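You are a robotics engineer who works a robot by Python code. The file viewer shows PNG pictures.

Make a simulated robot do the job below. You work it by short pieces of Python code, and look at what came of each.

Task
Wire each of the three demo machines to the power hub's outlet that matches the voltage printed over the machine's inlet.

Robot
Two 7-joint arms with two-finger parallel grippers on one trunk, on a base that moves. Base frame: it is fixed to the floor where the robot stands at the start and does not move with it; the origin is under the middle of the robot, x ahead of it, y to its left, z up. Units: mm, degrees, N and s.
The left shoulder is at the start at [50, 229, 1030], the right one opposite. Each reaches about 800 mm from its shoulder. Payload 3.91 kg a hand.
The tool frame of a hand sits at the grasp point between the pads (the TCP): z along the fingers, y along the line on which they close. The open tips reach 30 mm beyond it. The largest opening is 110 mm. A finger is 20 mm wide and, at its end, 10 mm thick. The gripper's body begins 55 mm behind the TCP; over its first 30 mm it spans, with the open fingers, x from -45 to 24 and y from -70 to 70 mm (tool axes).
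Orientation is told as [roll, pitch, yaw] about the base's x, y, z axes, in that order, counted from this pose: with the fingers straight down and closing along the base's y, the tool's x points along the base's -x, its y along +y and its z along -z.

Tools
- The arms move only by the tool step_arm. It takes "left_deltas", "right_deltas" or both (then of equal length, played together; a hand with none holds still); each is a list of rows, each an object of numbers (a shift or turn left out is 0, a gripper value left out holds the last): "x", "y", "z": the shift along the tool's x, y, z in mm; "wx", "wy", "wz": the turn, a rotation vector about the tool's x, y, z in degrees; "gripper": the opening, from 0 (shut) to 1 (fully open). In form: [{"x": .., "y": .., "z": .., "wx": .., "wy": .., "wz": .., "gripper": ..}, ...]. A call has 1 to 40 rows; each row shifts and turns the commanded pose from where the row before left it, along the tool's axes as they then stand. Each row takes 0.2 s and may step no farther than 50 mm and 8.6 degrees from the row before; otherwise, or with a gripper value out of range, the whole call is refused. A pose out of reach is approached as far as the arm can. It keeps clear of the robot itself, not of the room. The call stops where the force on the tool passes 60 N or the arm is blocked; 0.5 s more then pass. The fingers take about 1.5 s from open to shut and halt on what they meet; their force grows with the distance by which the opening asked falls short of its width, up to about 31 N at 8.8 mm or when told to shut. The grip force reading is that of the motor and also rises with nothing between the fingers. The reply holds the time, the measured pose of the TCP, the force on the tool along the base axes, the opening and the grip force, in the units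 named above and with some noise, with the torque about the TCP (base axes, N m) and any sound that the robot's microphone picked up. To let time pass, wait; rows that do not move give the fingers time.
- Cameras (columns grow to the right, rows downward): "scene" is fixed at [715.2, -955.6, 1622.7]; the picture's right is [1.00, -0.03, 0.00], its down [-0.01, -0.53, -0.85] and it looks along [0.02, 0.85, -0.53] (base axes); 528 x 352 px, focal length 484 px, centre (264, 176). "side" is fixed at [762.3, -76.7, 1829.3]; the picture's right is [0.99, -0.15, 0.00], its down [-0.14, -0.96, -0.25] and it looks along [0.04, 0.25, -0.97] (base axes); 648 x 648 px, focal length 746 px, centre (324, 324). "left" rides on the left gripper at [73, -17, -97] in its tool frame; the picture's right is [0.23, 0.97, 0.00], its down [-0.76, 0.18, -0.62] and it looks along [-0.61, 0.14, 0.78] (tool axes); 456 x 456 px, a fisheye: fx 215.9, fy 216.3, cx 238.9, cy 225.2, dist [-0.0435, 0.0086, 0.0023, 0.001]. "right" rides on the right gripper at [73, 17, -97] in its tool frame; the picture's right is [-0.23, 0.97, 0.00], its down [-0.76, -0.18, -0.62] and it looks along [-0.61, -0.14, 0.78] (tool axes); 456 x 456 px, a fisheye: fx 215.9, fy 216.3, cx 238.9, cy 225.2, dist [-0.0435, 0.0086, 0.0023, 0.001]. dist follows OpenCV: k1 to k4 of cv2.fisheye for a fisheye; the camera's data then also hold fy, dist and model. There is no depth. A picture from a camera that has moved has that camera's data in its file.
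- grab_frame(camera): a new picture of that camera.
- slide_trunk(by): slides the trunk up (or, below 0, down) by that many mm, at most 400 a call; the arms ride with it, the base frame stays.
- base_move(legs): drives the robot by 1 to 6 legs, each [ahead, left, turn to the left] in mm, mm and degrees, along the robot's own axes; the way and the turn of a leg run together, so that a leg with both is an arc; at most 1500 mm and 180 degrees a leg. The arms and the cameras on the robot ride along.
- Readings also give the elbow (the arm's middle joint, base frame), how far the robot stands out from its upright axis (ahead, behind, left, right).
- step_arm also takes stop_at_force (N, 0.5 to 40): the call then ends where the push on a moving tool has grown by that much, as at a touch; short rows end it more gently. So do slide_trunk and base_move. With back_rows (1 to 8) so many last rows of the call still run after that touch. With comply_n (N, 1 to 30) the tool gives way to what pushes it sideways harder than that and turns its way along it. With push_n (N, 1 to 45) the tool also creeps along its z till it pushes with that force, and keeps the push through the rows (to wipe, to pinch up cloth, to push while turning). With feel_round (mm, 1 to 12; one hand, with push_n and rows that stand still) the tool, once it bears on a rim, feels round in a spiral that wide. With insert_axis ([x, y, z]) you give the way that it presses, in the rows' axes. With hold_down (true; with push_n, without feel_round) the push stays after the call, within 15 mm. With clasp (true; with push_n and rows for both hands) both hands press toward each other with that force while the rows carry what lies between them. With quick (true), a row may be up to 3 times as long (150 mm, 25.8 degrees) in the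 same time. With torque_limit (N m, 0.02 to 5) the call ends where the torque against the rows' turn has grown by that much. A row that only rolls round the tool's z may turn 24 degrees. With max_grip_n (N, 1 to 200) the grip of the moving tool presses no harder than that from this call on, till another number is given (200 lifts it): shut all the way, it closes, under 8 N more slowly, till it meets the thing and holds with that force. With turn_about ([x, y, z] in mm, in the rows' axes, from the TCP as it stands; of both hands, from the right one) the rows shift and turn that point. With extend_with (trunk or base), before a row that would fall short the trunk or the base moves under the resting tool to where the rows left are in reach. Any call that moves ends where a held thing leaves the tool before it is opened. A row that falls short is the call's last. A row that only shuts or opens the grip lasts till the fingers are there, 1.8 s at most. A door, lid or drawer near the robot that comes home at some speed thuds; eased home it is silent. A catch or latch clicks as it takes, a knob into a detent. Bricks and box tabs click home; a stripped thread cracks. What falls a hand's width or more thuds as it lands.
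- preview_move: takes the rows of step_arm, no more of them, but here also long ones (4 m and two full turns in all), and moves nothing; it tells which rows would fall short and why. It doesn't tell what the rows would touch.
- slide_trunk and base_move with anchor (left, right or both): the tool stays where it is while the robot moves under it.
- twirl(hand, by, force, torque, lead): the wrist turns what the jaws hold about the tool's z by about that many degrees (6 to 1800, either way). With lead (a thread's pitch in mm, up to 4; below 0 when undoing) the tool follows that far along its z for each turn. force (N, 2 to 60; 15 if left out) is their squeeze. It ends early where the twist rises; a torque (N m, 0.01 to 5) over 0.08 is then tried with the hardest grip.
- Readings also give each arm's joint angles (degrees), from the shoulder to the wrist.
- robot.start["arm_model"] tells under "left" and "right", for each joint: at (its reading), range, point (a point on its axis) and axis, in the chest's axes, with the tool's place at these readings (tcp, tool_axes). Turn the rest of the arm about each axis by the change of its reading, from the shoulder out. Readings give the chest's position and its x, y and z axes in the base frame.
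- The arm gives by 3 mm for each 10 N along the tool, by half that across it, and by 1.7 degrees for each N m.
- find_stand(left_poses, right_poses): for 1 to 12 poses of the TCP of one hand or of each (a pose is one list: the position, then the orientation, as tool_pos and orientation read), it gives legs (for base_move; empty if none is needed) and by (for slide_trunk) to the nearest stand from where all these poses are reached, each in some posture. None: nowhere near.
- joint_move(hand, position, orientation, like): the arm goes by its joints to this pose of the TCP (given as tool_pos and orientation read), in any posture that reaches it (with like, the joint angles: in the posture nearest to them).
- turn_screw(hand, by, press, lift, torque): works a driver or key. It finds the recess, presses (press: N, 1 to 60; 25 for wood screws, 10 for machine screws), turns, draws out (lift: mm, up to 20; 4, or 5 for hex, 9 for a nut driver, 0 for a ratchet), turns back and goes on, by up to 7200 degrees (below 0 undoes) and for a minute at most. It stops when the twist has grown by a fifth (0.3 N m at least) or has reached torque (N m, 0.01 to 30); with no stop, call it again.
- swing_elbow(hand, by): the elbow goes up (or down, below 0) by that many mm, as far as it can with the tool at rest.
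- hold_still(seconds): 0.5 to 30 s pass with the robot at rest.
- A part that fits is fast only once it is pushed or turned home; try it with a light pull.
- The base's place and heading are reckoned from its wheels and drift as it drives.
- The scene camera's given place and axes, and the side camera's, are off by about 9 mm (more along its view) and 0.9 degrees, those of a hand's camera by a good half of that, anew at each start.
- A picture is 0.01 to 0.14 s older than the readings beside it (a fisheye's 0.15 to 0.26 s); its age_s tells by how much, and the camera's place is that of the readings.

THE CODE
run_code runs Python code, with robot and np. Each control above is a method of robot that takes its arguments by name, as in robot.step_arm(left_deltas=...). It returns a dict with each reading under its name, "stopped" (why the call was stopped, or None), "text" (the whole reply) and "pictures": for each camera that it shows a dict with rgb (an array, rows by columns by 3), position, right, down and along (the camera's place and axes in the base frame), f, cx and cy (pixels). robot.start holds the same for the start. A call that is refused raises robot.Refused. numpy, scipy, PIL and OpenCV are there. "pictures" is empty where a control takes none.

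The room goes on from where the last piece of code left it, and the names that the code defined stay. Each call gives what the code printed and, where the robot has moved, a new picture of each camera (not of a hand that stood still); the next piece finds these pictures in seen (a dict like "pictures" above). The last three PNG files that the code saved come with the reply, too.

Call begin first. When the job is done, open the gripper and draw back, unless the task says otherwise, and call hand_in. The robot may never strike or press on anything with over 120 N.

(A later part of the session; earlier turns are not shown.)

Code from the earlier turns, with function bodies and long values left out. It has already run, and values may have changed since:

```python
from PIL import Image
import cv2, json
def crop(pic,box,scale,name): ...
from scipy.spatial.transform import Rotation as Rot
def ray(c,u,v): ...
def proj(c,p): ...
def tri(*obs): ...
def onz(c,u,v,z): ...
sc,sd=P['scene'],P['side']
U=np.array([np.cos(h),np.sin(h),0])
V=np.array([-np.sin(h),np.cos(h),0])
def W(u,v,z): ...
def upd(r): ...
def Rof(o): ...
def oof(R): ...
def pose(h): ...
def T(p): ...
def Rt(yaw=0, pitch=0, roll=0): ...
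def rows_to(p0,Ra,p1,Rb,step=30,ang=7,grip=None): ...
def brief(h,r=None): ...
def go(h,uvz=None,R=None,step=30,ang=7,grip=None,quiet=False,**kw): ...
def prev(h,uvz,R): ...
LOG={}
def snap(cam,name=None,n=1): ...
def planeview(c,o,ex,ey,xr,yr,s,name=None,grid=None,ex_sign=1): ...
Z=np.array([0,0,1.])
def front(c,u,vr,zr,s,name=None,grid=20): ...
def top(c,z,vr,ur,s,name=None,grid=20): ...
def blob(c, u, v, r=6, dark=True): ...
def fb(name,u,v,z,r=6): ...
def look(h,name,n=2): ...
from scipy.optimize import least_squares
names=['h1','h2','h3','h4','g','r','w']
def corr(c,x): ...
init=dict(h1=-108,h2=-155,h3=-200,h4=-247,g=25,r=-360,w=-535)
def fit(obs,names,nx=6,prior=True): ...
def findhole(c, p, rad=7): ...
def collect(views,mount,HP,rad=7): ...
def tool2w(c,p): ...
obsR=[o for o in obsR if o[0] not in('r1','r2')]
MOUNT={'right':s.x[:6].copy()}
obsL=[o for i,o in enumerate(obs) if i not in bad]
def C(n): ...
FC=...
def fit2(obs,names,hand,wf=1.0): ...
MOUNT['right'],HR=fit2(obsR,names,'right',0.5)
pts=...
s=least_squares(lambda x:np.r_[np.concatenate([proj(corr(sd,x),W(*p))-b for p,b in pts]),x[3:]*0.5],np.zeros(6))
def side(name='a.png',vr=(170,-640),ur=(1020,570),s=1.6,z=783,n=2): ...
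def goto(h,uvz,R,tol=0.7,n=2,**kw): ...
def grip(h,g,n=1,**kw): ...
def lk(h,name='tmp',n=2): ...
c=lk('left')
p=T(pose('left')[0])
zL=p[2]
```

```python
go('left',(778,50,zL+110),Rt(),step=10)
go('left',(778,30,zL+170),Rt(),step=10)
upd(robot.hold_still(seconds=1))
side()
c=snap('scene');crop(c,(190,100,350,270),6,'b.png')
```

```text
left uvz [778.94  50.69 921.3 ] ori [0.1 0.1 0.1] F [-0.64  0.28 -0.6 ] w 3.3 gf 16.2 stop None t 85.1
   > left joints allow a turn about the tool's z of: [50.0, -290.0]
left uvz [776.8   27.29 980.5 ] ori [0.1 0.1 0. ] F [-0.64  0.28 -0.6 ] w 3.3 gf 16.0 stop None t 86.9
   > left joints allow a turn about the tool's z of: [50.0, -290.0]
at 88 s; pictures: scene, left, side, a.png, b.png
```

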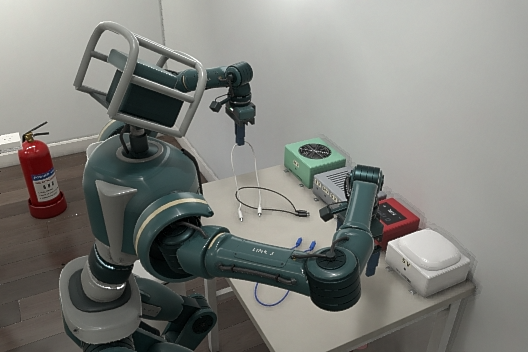

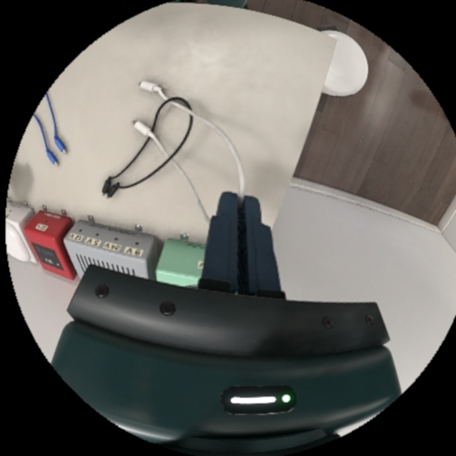

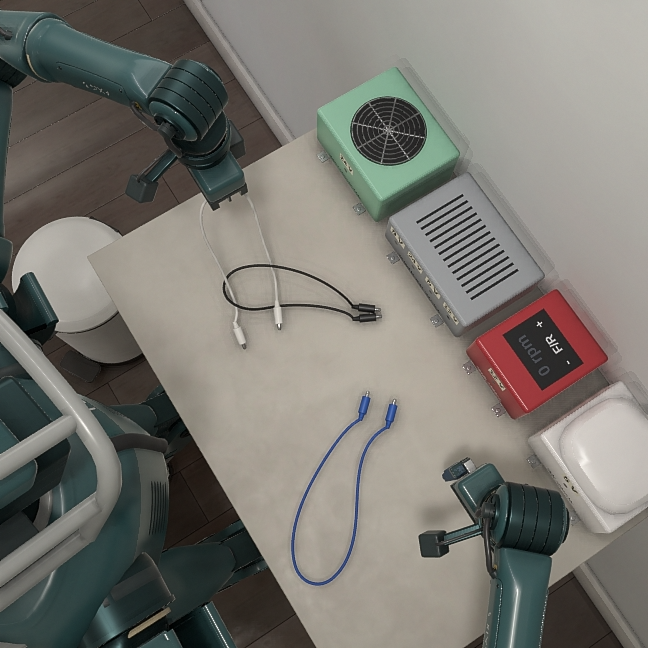

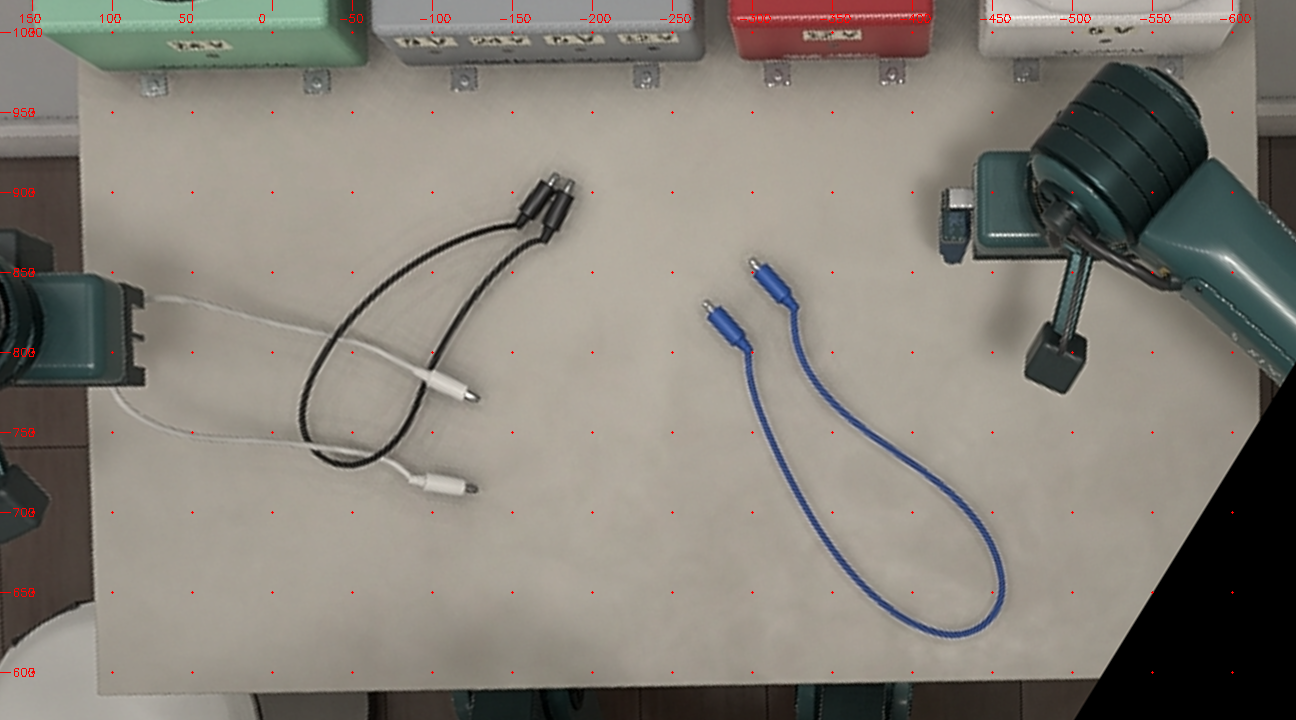

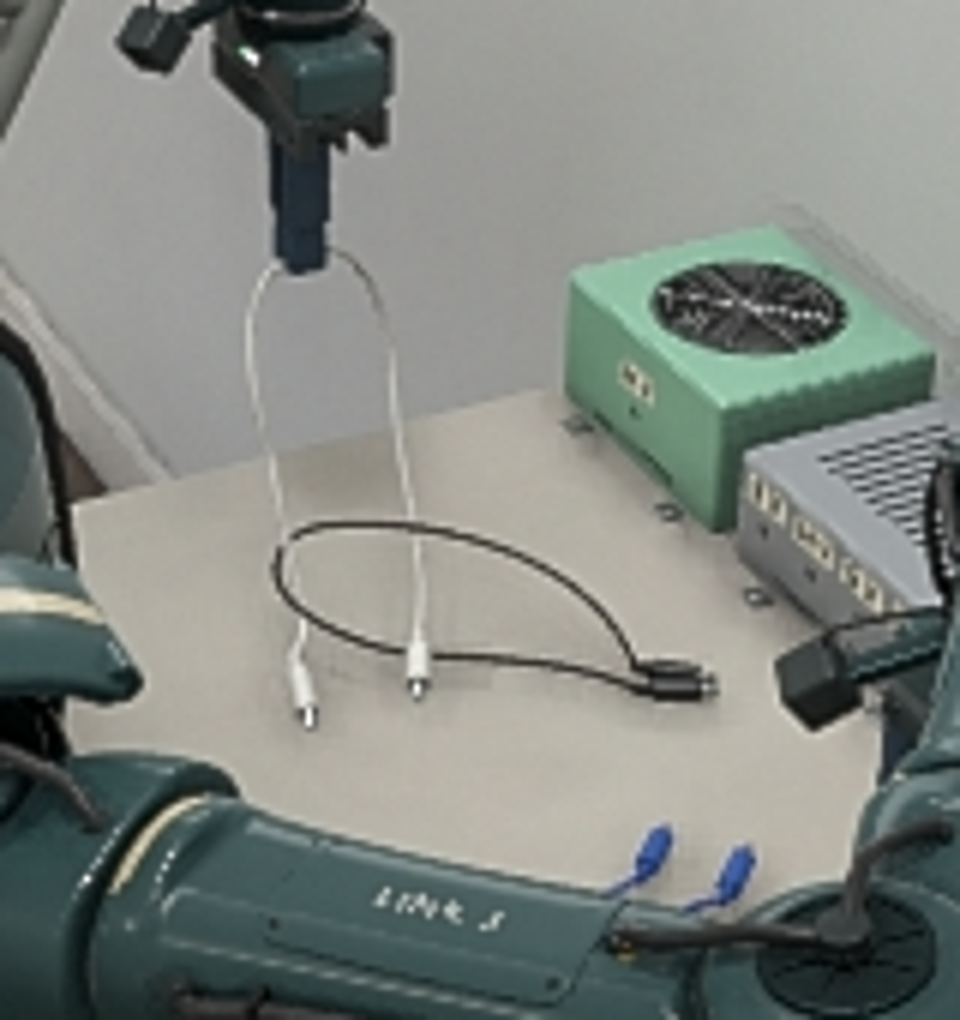

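```python
go('left',(778,-10,zL+250),Rt(),step=10)
upd(robot.hold_still(seconds=1))
side()
c=snap('scene');crop(c,(190,100,350,270),6,'b.png')
```

```text
left uvz [ 778.85   -8.96 1059.4 ] ori [-0.3  0.4 -0.1] F [-0.23 -0.77 -0.4 ] w 3.4 gf 15.7 stop None t 90.1
   > left joints allow a turn about the tool's z of: [60.0, -310.0]
at 92 s; pictures: scene, left, side, a.png, b.png
```

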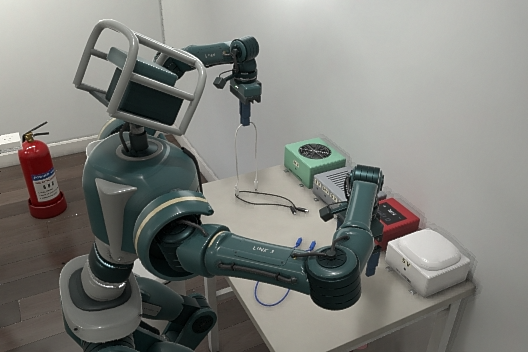

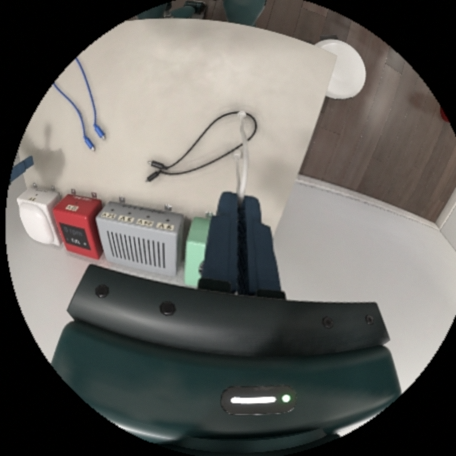

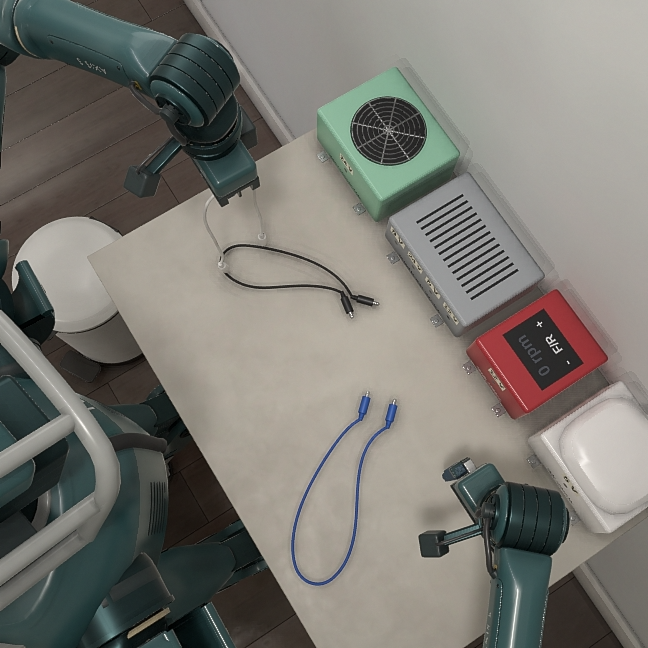

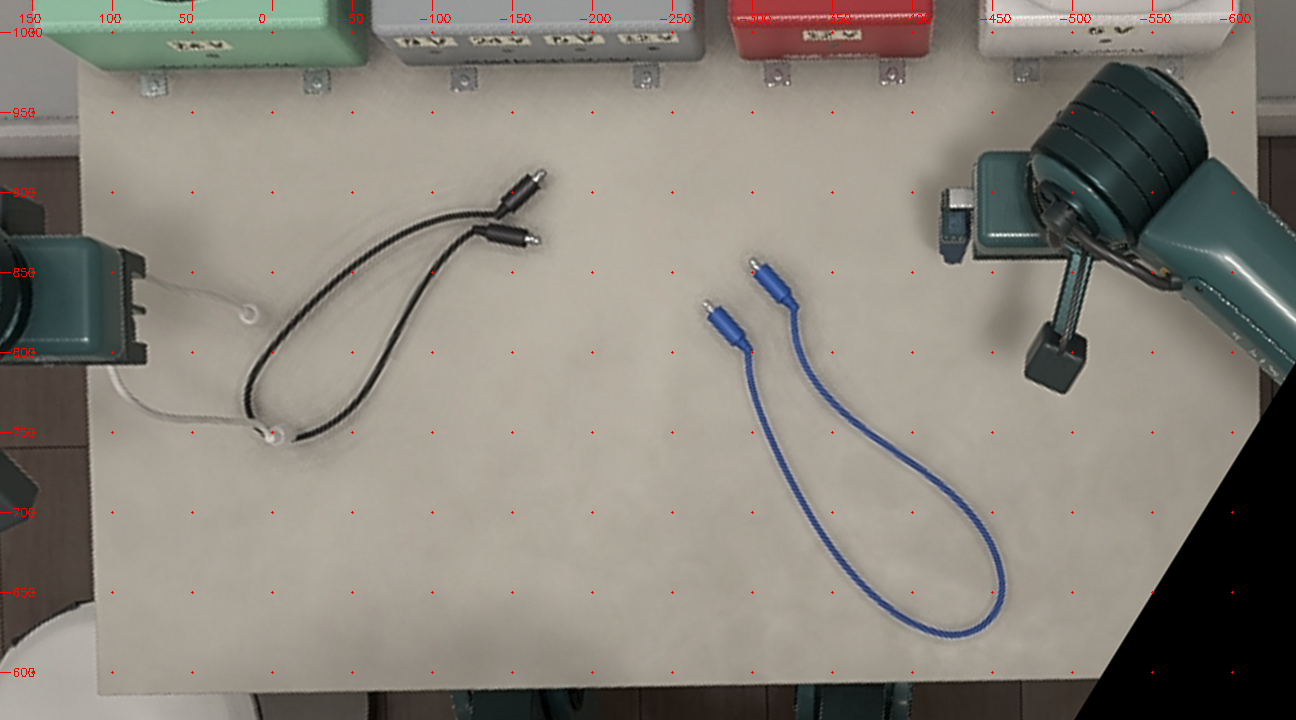

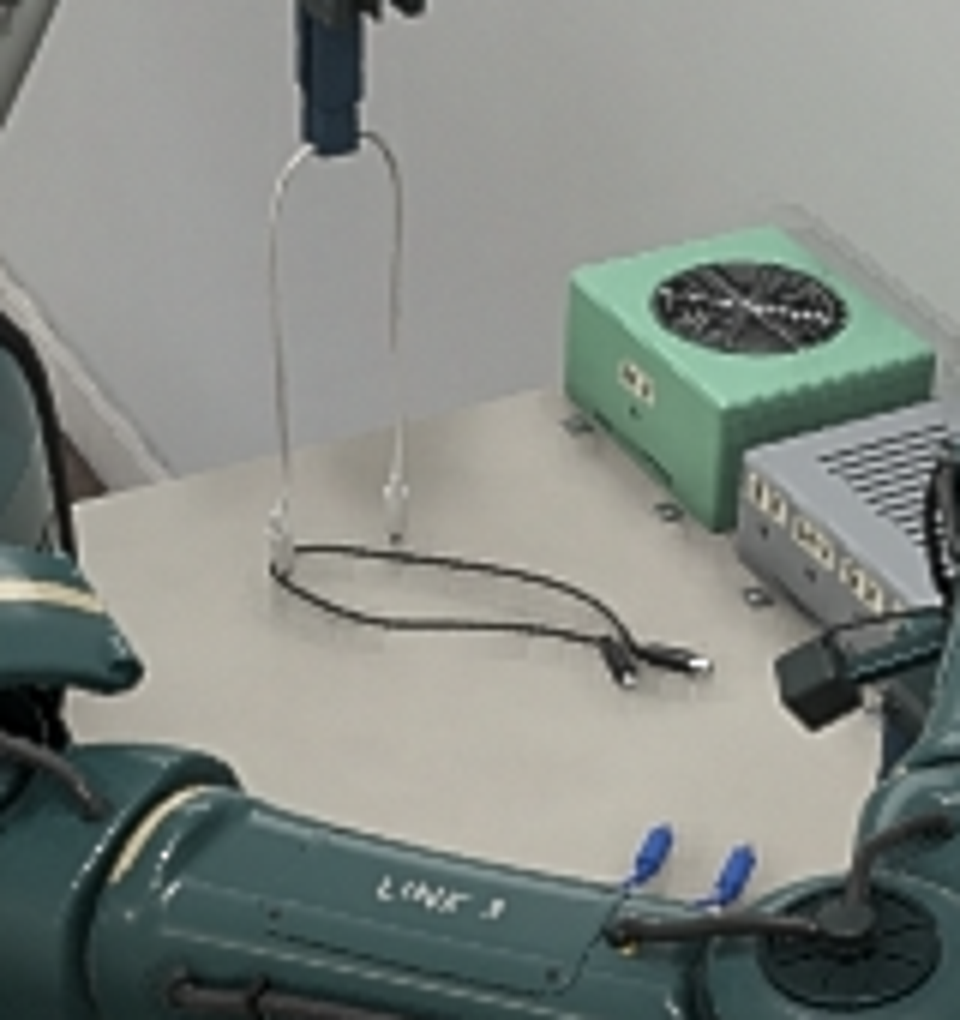

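```python
go('left',(778,-10,1085),Rt(),step=10)
prev('left',(720,-190,1085),Rt())
go('left',(720,-190,1085),Rt(),step=12)
upd(robot.hold_still(seconds=1.5))
side()
c=snap('scene');crop(c,(190,100,350,270),6,'b.png')
```

```text
left uvz [ 777.47   -9.89 1085.9 ] ori [0.1 0.2 0. ] F [ 0.45  0.02 -0.8 ] w 3.4 gf 16.1 stop None t 94.0
   > left joints allow a turn about the tool's z of: [60.0, -310.0]
every row is in reach
left uvz [ 718.13 -192.17 1082.7 ] ori [-0.1 -0.3 -0.1] F [-0.62 -0.93  0.6 ] w 3.4 gf 15.9 stop None t 97.8
   > left joints allow a turn about the tool's z of: [90.0, -300.0]
at 100 s; pictures: scene, left, side, a.png, b.png
```

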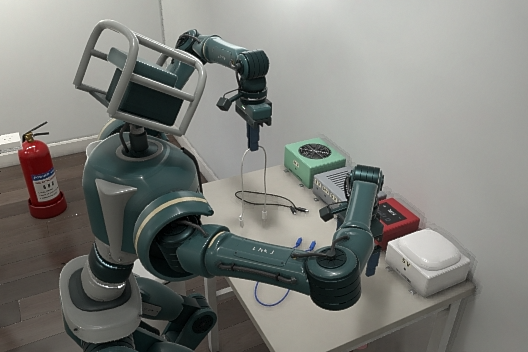

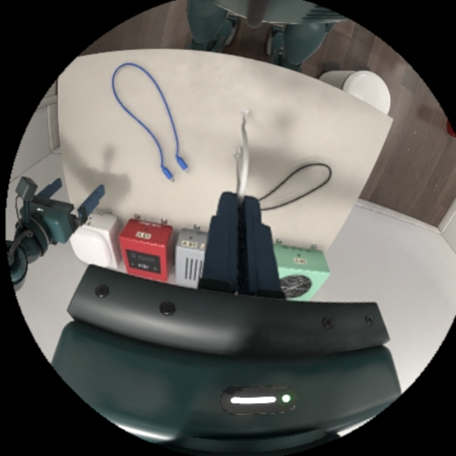

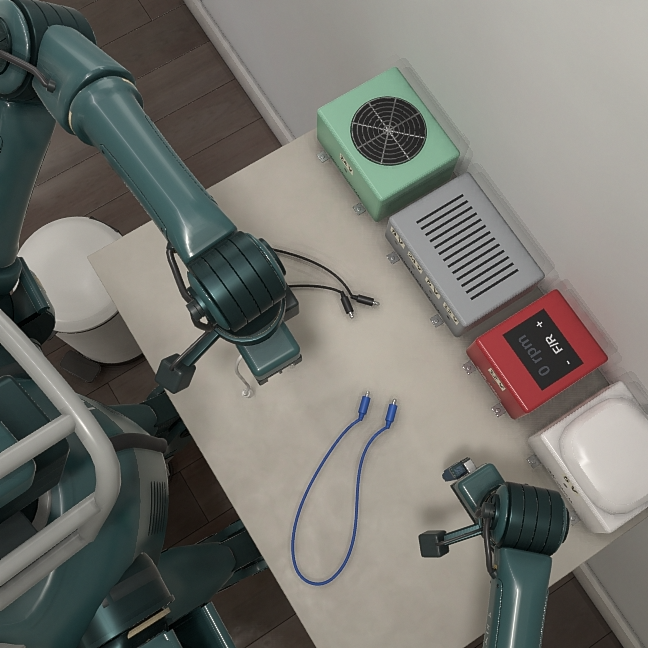

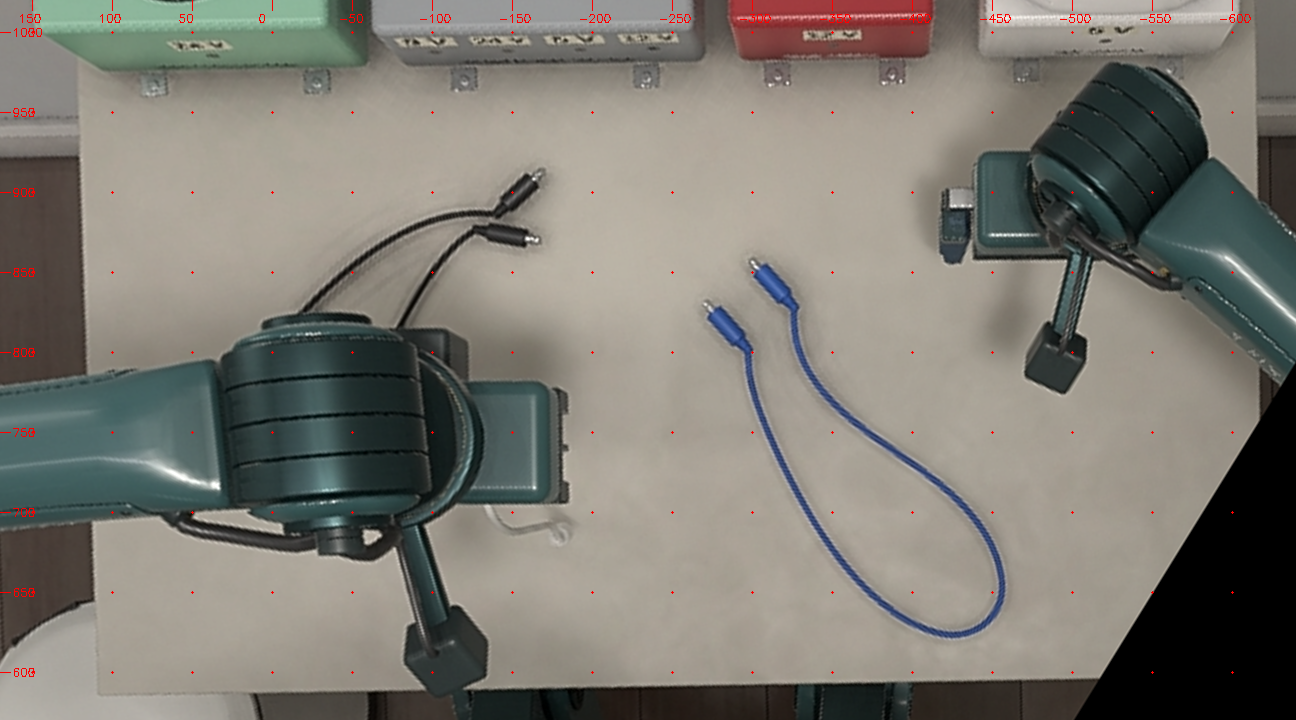

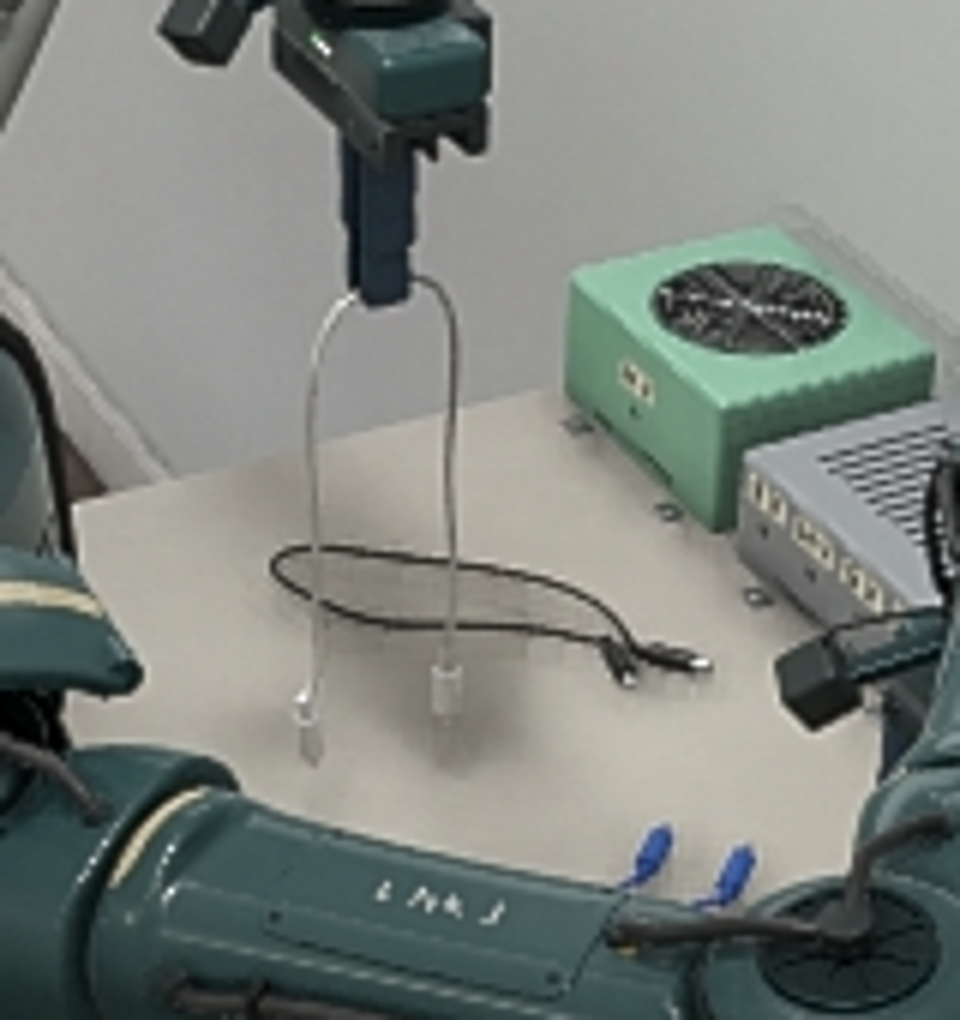

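```python
go('left',(720,-200,1055),Rt(),step=6,quiet=True)
dirv=np.array([-55,235.]);dirv/=np.linalg.norm(dirv)
p0,Ra=pose('left');rows=[]
for a in np.linspace(8,90,8):
    d=240*np.sin(np.radians(a));z=813+238*np.cos(np.radians(a))
    p1=W(720+dirv[0]*d,-200+dirv[1]*d,z+2)
    rows+=rows_to(p0,Ra,p1,Rt(),step=12);p0,Ra=p1,Rt()
print(len(rows))
r=upd(robot.step_arm(left_deltas=rows));brief('left',r)
grip('left',0.15)
p=T(pose('left')[0])
go('left',(p[0],p[1],900),Rt(),step=15)
go('left',(800,120,960),Rt())
side()
```

```text
38
left uvz [670.82  11.28 920.4 ] ori [0.  0.  0.1] F [-0.69 -0.57 -1.4 ] w 3.3 gf 16.2 stop None t 107.8
   > left hand out of reach, approached as far as the arm can: row 28 (row 28: joint 4 at its end (1 is at the shoulder); short by 11.0 mm and 0.0 degrees)
   > left joints allow a turn about the tool's z of: [70.0, -280.0]
left uvz [670.82  11.28 920.6 ] ori [0.  0.  0.1] F [ 0.83  0.4  -0.4 ] w 16.3 gf 0.0 stop None t 108.5
left uvz [672.28   9.88 915.1 ] ori [0.  0.  0.1] F [ 0.03 -0.67  0.  ] w 16.3 gf 0.0 stop None t 109.2
   > left hand out of reach, approached as far as the arm can: row 1 (row 1: joint 4 at its end (1 is at the shoulder); short by 6.0 mm and 0.0 degrees)
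   > left joints allow a turn about the tool's z of: [70.0, -280.0]
left uvz [801.99 120.18 959.1 ] ori [-0.1  0.   0.3] F [ 0.15 -0.4   0.8 ] w 16.3 gf 0.1 stop None t 110.8
   > left joints allow a turn about the tool's z of: [30.0, -310.0]
at 111 s; pictures: scene, left, side, a.png
```

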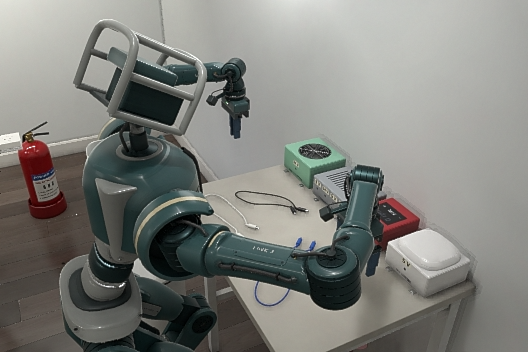

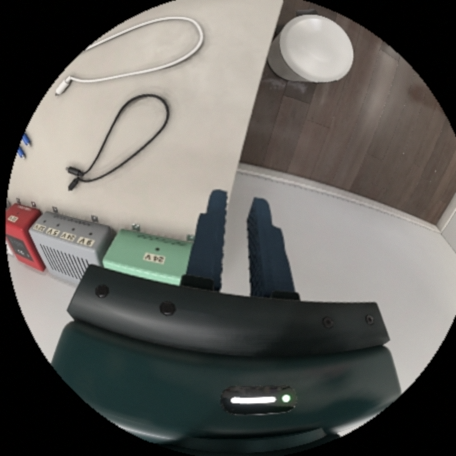

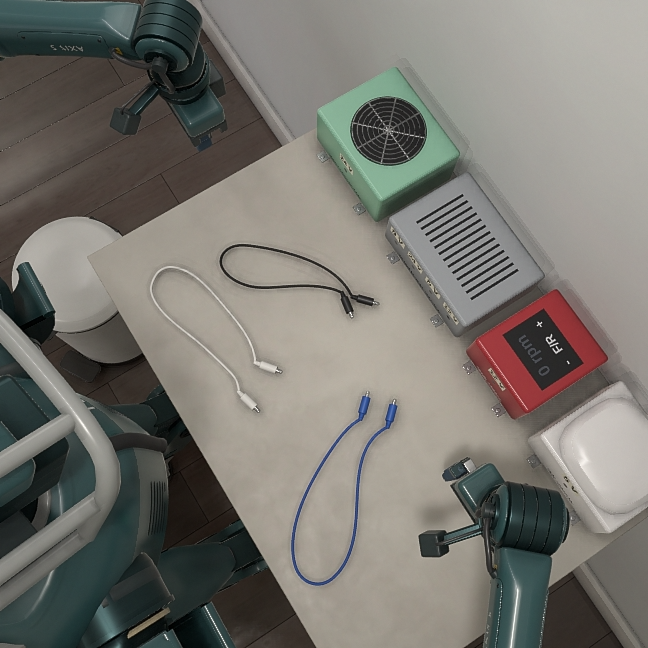

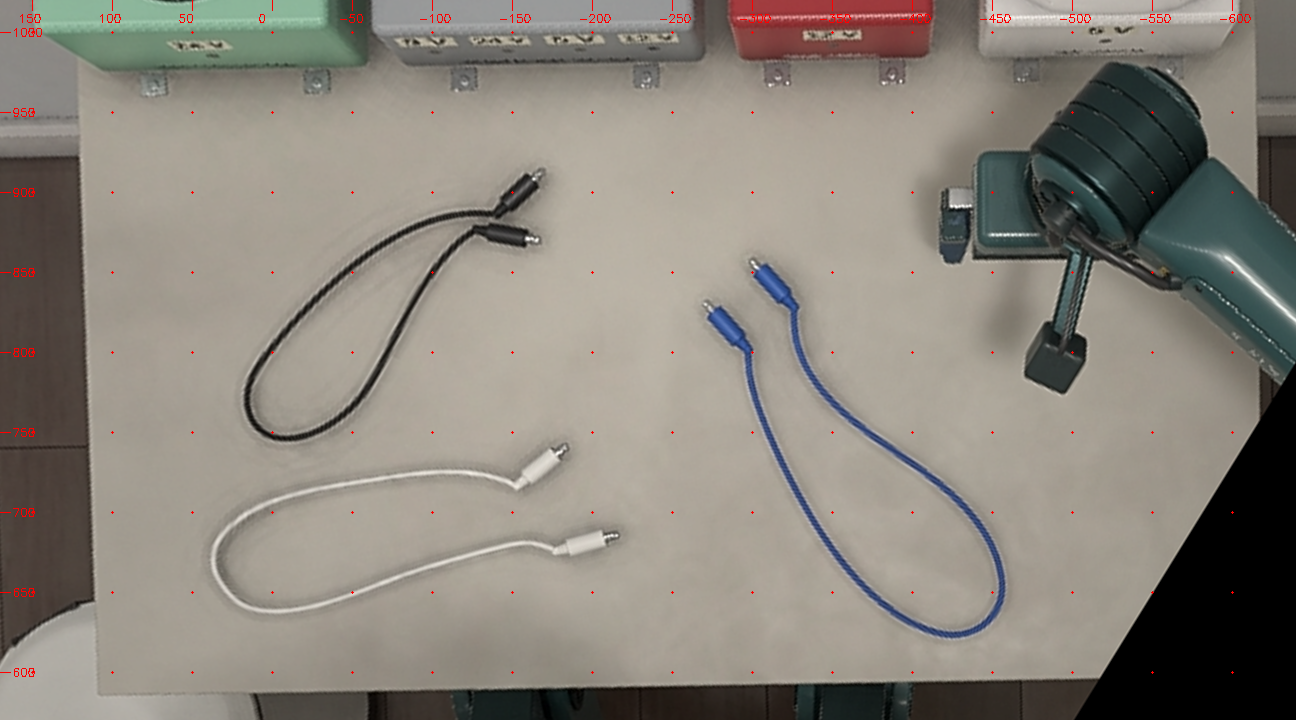

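```python
prev('right',(842,-312,850),Rt(42))
go('right',(850,-380,880),Rt(20),grip=0.27)
goto('right',(836,-318,845),Rt(42))
c=lk('right','p1')
top(c,784.5,(-250,-350),(890,790),9,'a.png',10)
```

```text
every row is in reach
right uvz [ 847.38 -381.89  880.6 ] ori [-0.1 -0.2 20.1] F [ 1.17 -0.07 -0.7 ] w 30.0 gf 0.1 stop None t 112.1
   > right joints allow a turn about the tool's z of: [310.0, -30.0]
right uvz [ 837.   -317.23  846.  ] ori [ 0.  -0.3 41.6] F [ 0.41 -0.07 -0.6 ] w 30.0 gf 0.1 stop None t 114.2
at 115 s; pictures: scene, right, side, a.png
```

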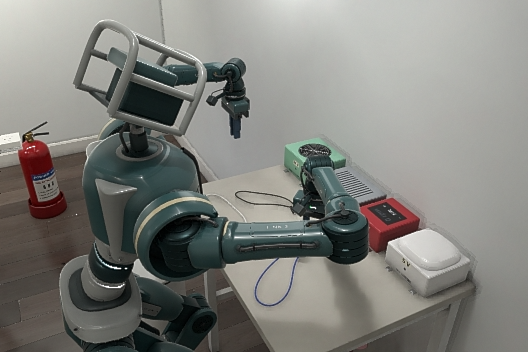

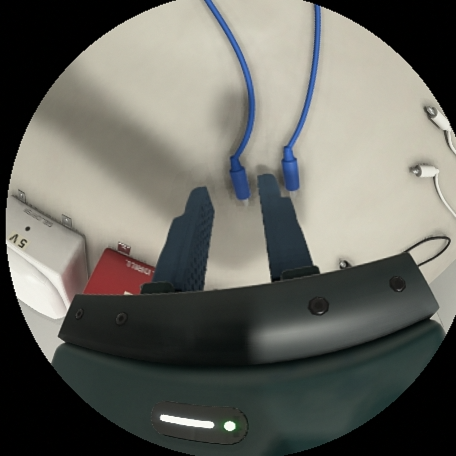

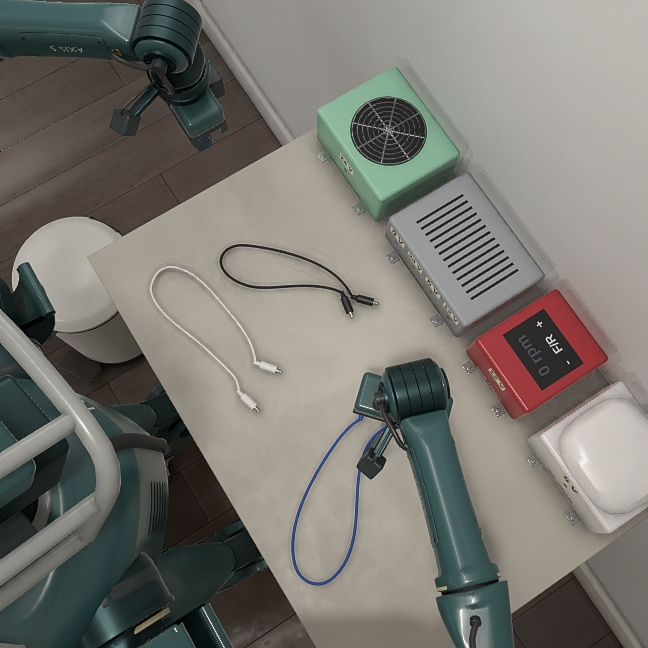

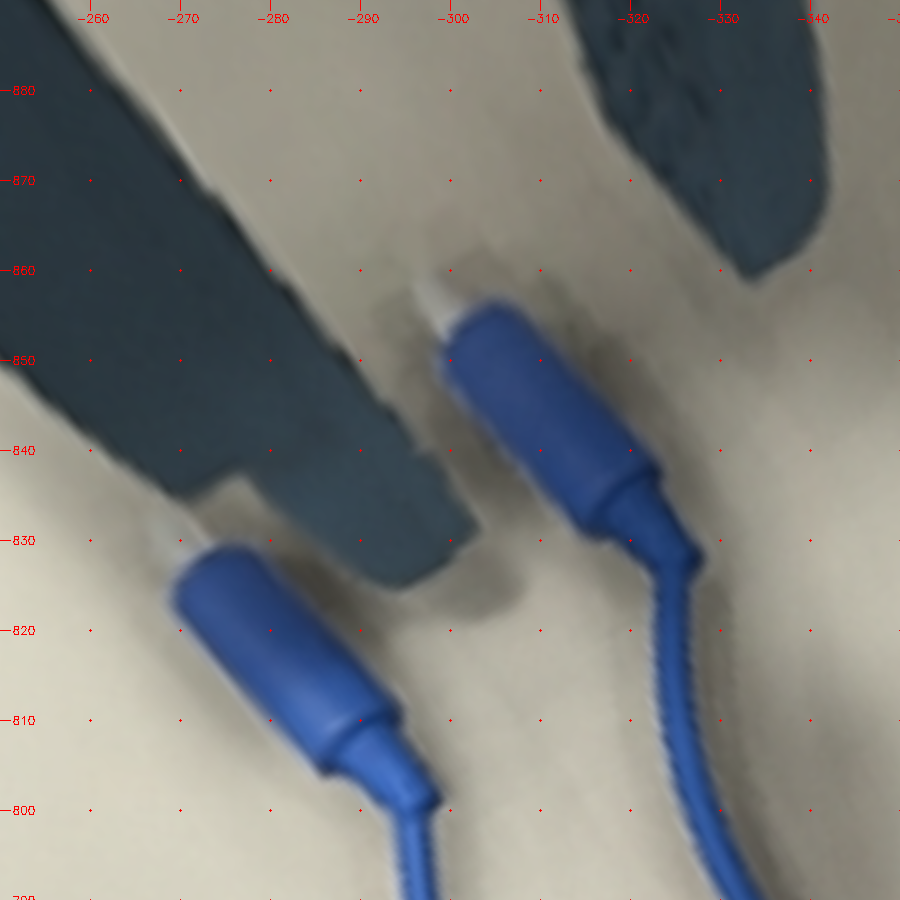

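```python
def pick(h,cu,cv,yaw,back=2.0,op=0.24,zt=None):
    d=np.array([np.cos(np.radians(yaw)),np.sin(np.radians(yaw))]);u,v=np.array([cu,cv])-back*d
    goto(h,(u,v,830),Rt(yaw),grip=op,step=15)
    goto(h,(u,v,815),Rt(yaw),step=5,tol=0.5)
    r=go(h,(u,v,804),Rt(yaw),step=1.2,stop_at_force=2.5,quiet=True);brief(h)
    return r
def close_lift(h,up=0.6,lift=40):
    upd(robot.step_arm(**{h+'_deltas':[{'z':-up}]}))
    grip(h,0,max_grip_n=200)
    GP[h]=pose(h)
    upd(robot.step_arm(**{h+'_deltas':[{'z':-lift/8}]*8}));brief(h)
GP={}
pick('right',843.4,-311.4,41)
c=lk('right','p2')
top(c,784.5,(-270,-350),(885,805),9,'a.png',10)
```

```text
right uvz [ 841.05 -313.21  829.7 ] ori [ 0.1  0.  41. ] F [ 0.06 -0.35  0.  ] w 26.9 gf 0.0 stop None t 116.5
right uvz [ 842.1  -311.81  815.5 ] ori [-0.1  0.  41. ] F [ 0.24  0.55 -0.2 ] w 26.9 gf 0.0 stop None t 118.3
right uvz [ 841.98 -313.07  810.1 ] ori [-0.1  0.  41. ] F [ 0.54 -0.02  0.8 ] w 26.9 gf 0.0 stop stopped in row 6 (right hand): the force on the tool changed by as much as was asked; the commanded pose now lies on the row's line, as far along as the tool got t 120.0
at 120 s; pictures: scene, right, side, a.png
```

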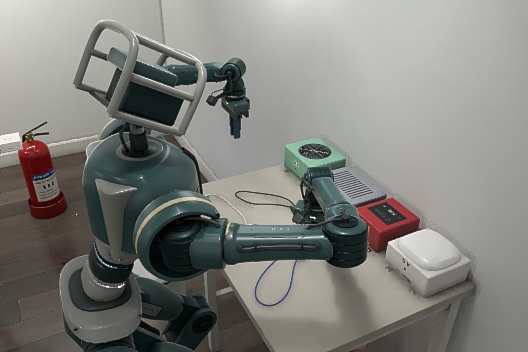

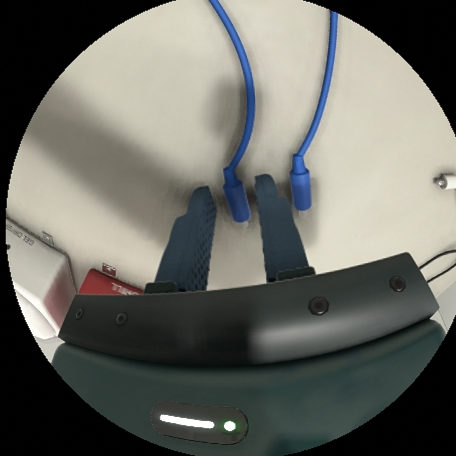

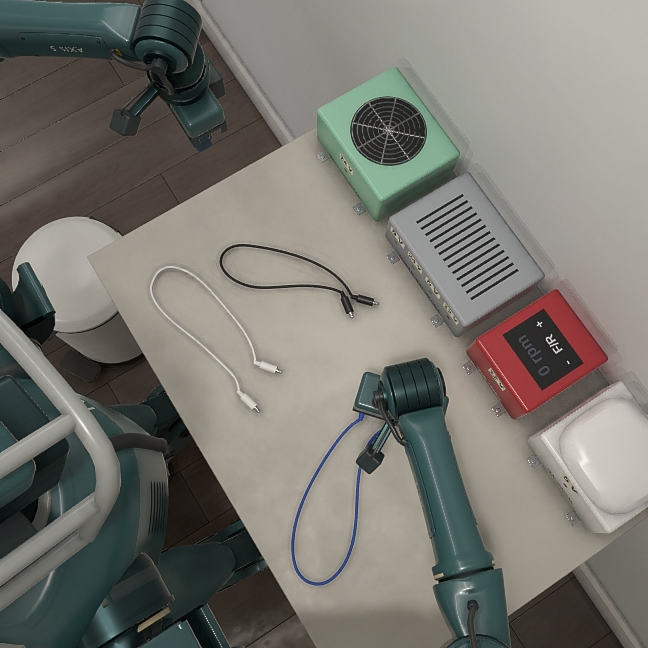

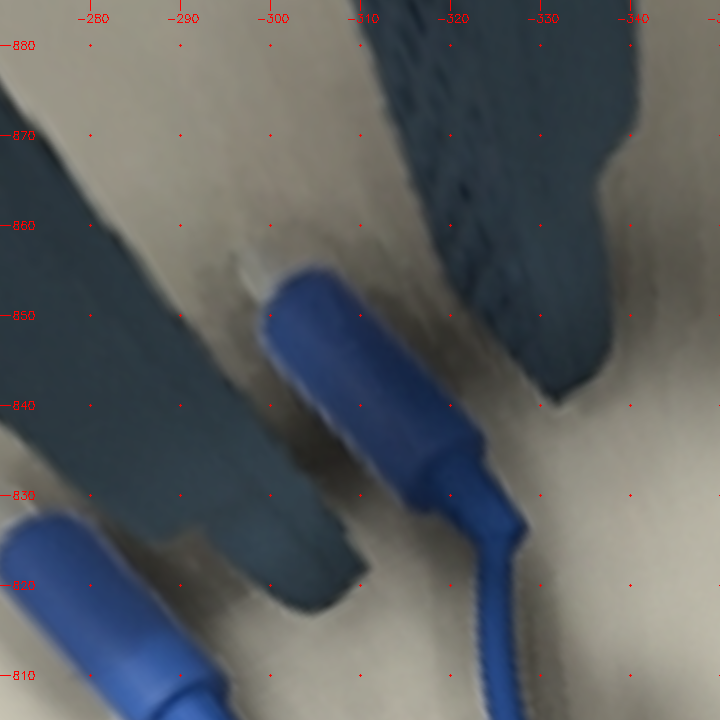

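```python
close_lift('right')
c=lk('right','p3')
crop(c,(180,140,290,250),8,'a.png')
goto('right',(925,-515.5,839),Rt(0.9),step=15)
c=lk('right','p4')
crop(c,(180,160,290,270),8,'b.png')
side('c.png')
```

```text
right uvz [ 842.5  -312.64  810.5 ] ori [ 0.6  0.  40.8] F [ 0.66 -0.73  0.7 ] w 10.5 gf 30.9 stop None t 121.7
right uvz [ 842.53 -314.07  851.3 ] ori [ 0.6  0.  40.8] F [-0.61  0.6   0.5 ] w 10.5 gf 31.3 stop None t 123.6
right uvz [ 923.42 -515.83  839.6 ] ori [-0.1 -0.2  1.3] F [ 0.05 -0.13  0.  ] w 10.5 gf 30.2 stop None t 128.4
at 129 s; pictures: scene, right, side, a.png, b.png, c.png
```

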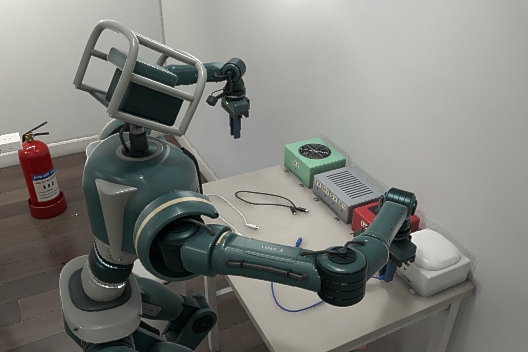

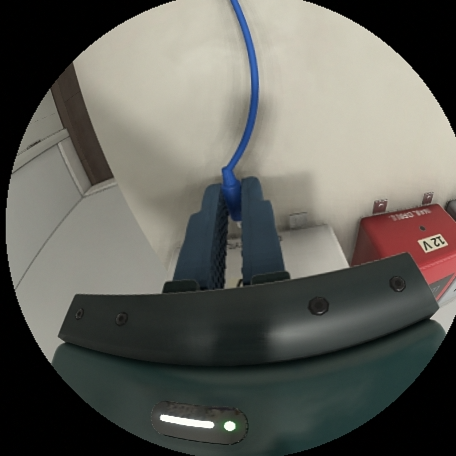

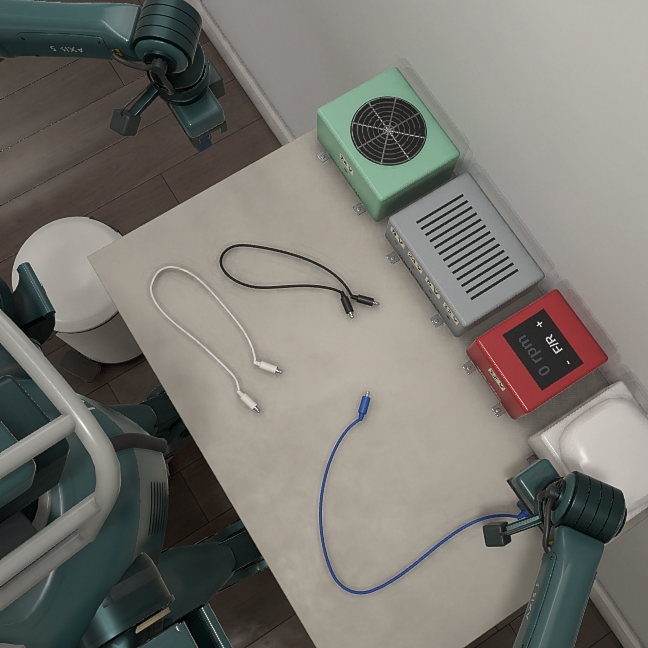

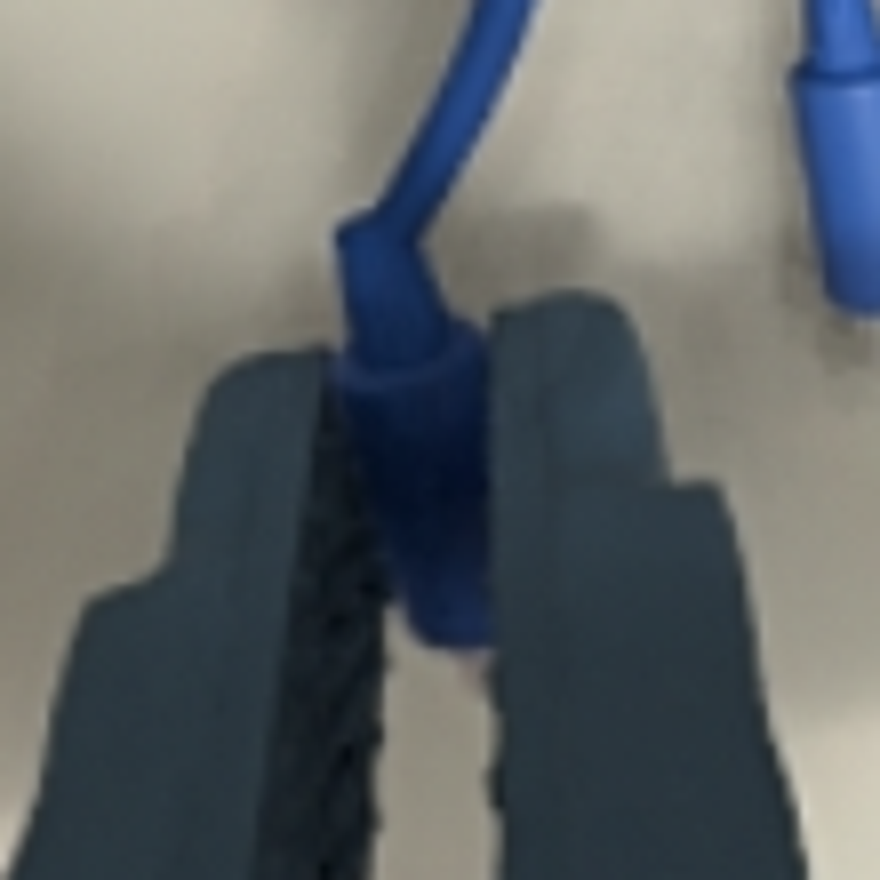

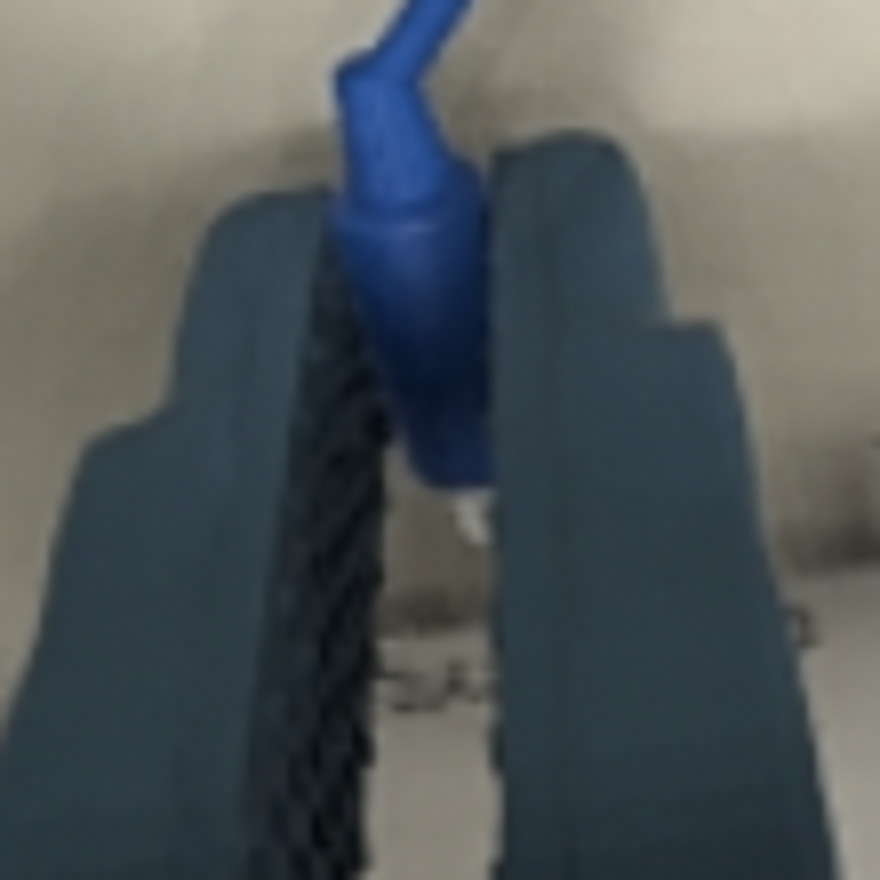

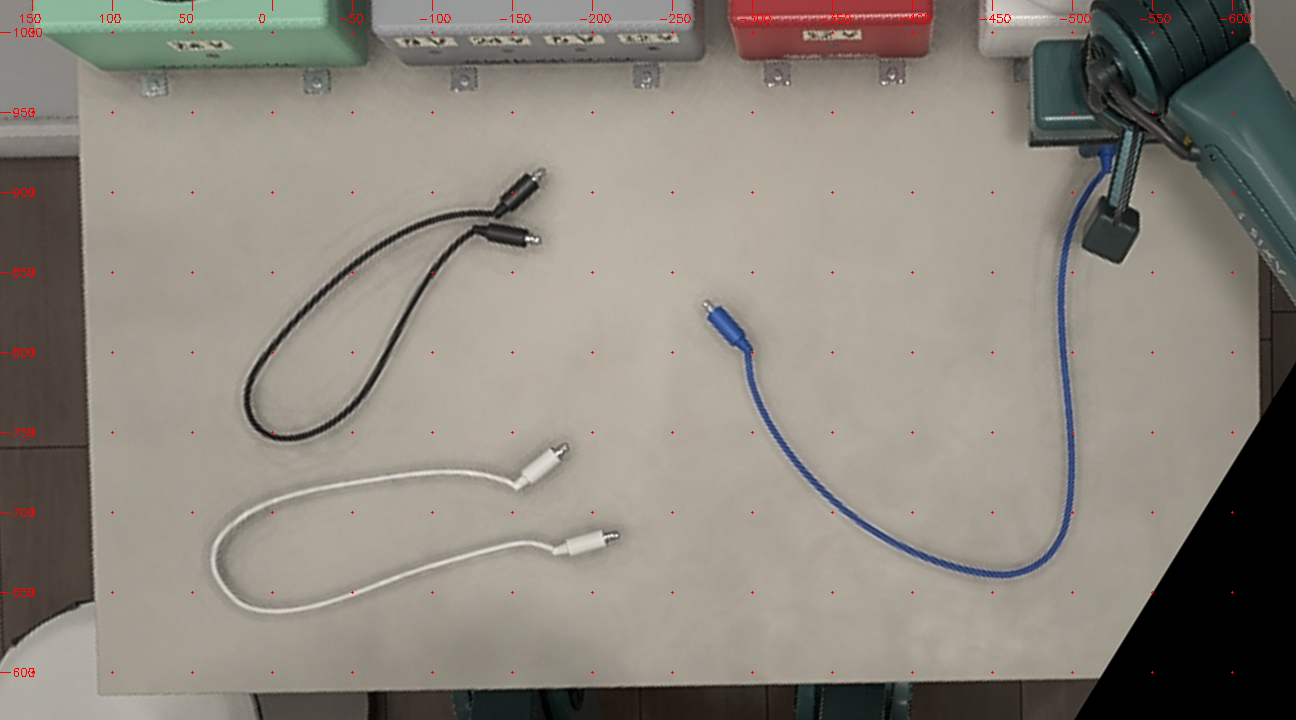

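```python
def overlay(c,x0=10.5,z0=25.2,name='a.png',holes=(),box=(190,160,290,270),s=8,pitch=0):
    im=np.array(Image.fromarray(c['rgb']).crop(box).resize(((box[2]-box[0])*s,(box[3]-box[1])*s),Image.BICUBIC))
    t=np.linspace(0,2*np.pi,24,endpoint=False)
    def dots(P,col):
        for q in np.atleast_2d(proj(c,P)): cv2.circle(im,(int((q[0]-box[0])*s),int((q[1]-box[1])*s)),1,col,-1)
    for dx,r in((9,3),(0,5.6),(-24,5.6),(-31,2.7),(-33,0.3)):
        dots(tool2w(c,np.stack([x0+dx+0*t,r*np.cos(t),z0+r*np.sin(t)+(dx+12)*np.tan(np.radians(pitch))],1)),(255,255,0))
    for hp in holes: dots(W(*hp)+3*np.cos(t)[:,None]*V+3*np.sin(t)[:,None]*Z,(255,0,0))
    if name: Image.fromarray(im).save(name)
    return im
def holeat(c,hp,rad=6):
    b=findhole(c,W(*hp),rad)
    if b is None: return None
    o,d=ray(c,*b);t=(hp[0]-o@U)/(d@U);return T(o+t*d),b
overlay(C('p4'),holes=[HR['w']])
goto('right',(945,-509,839),Rt(0.9),step=10)
c=lk('right','p5');overlay(c,holes=[HR['w']],name='b.png');print(holeat(c,HR['w']))
goto('right',(945,-545,839),Rt(0.9),step=10)
c=lk('right','p6');overlay(c,holes=[HR['w']],name='c.png',box=(200,160,320,280));print(holeat(c,HR['w']))
```

```text
right uvz [ 946.32 -508.38  839.4 ] ori [-0.3  0.6  0.8] F [-0.12 -0.27  0.5 ] w 10.5 gf 31.1 stop None t 131.0
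(array([ 983.33, -515.75,  813.21]), (np.float64(238.62094638127277), np.float64(245.2029493879304)))
right uvz [ 945.44 -545.86  838.5 ] ori [0.3 0.2 0.8] F [ 0.15 -0.4   0.2 ] w 10.5 gf 30.9 stop None t 133.7
(array([ 983.33, -516.6 ,  815.45]), (np.float64(289.2259060207713), np.float64(239.19798097174817)))
at 134 s; pictures: scene, right, side, a.png, b.png, c.png
```

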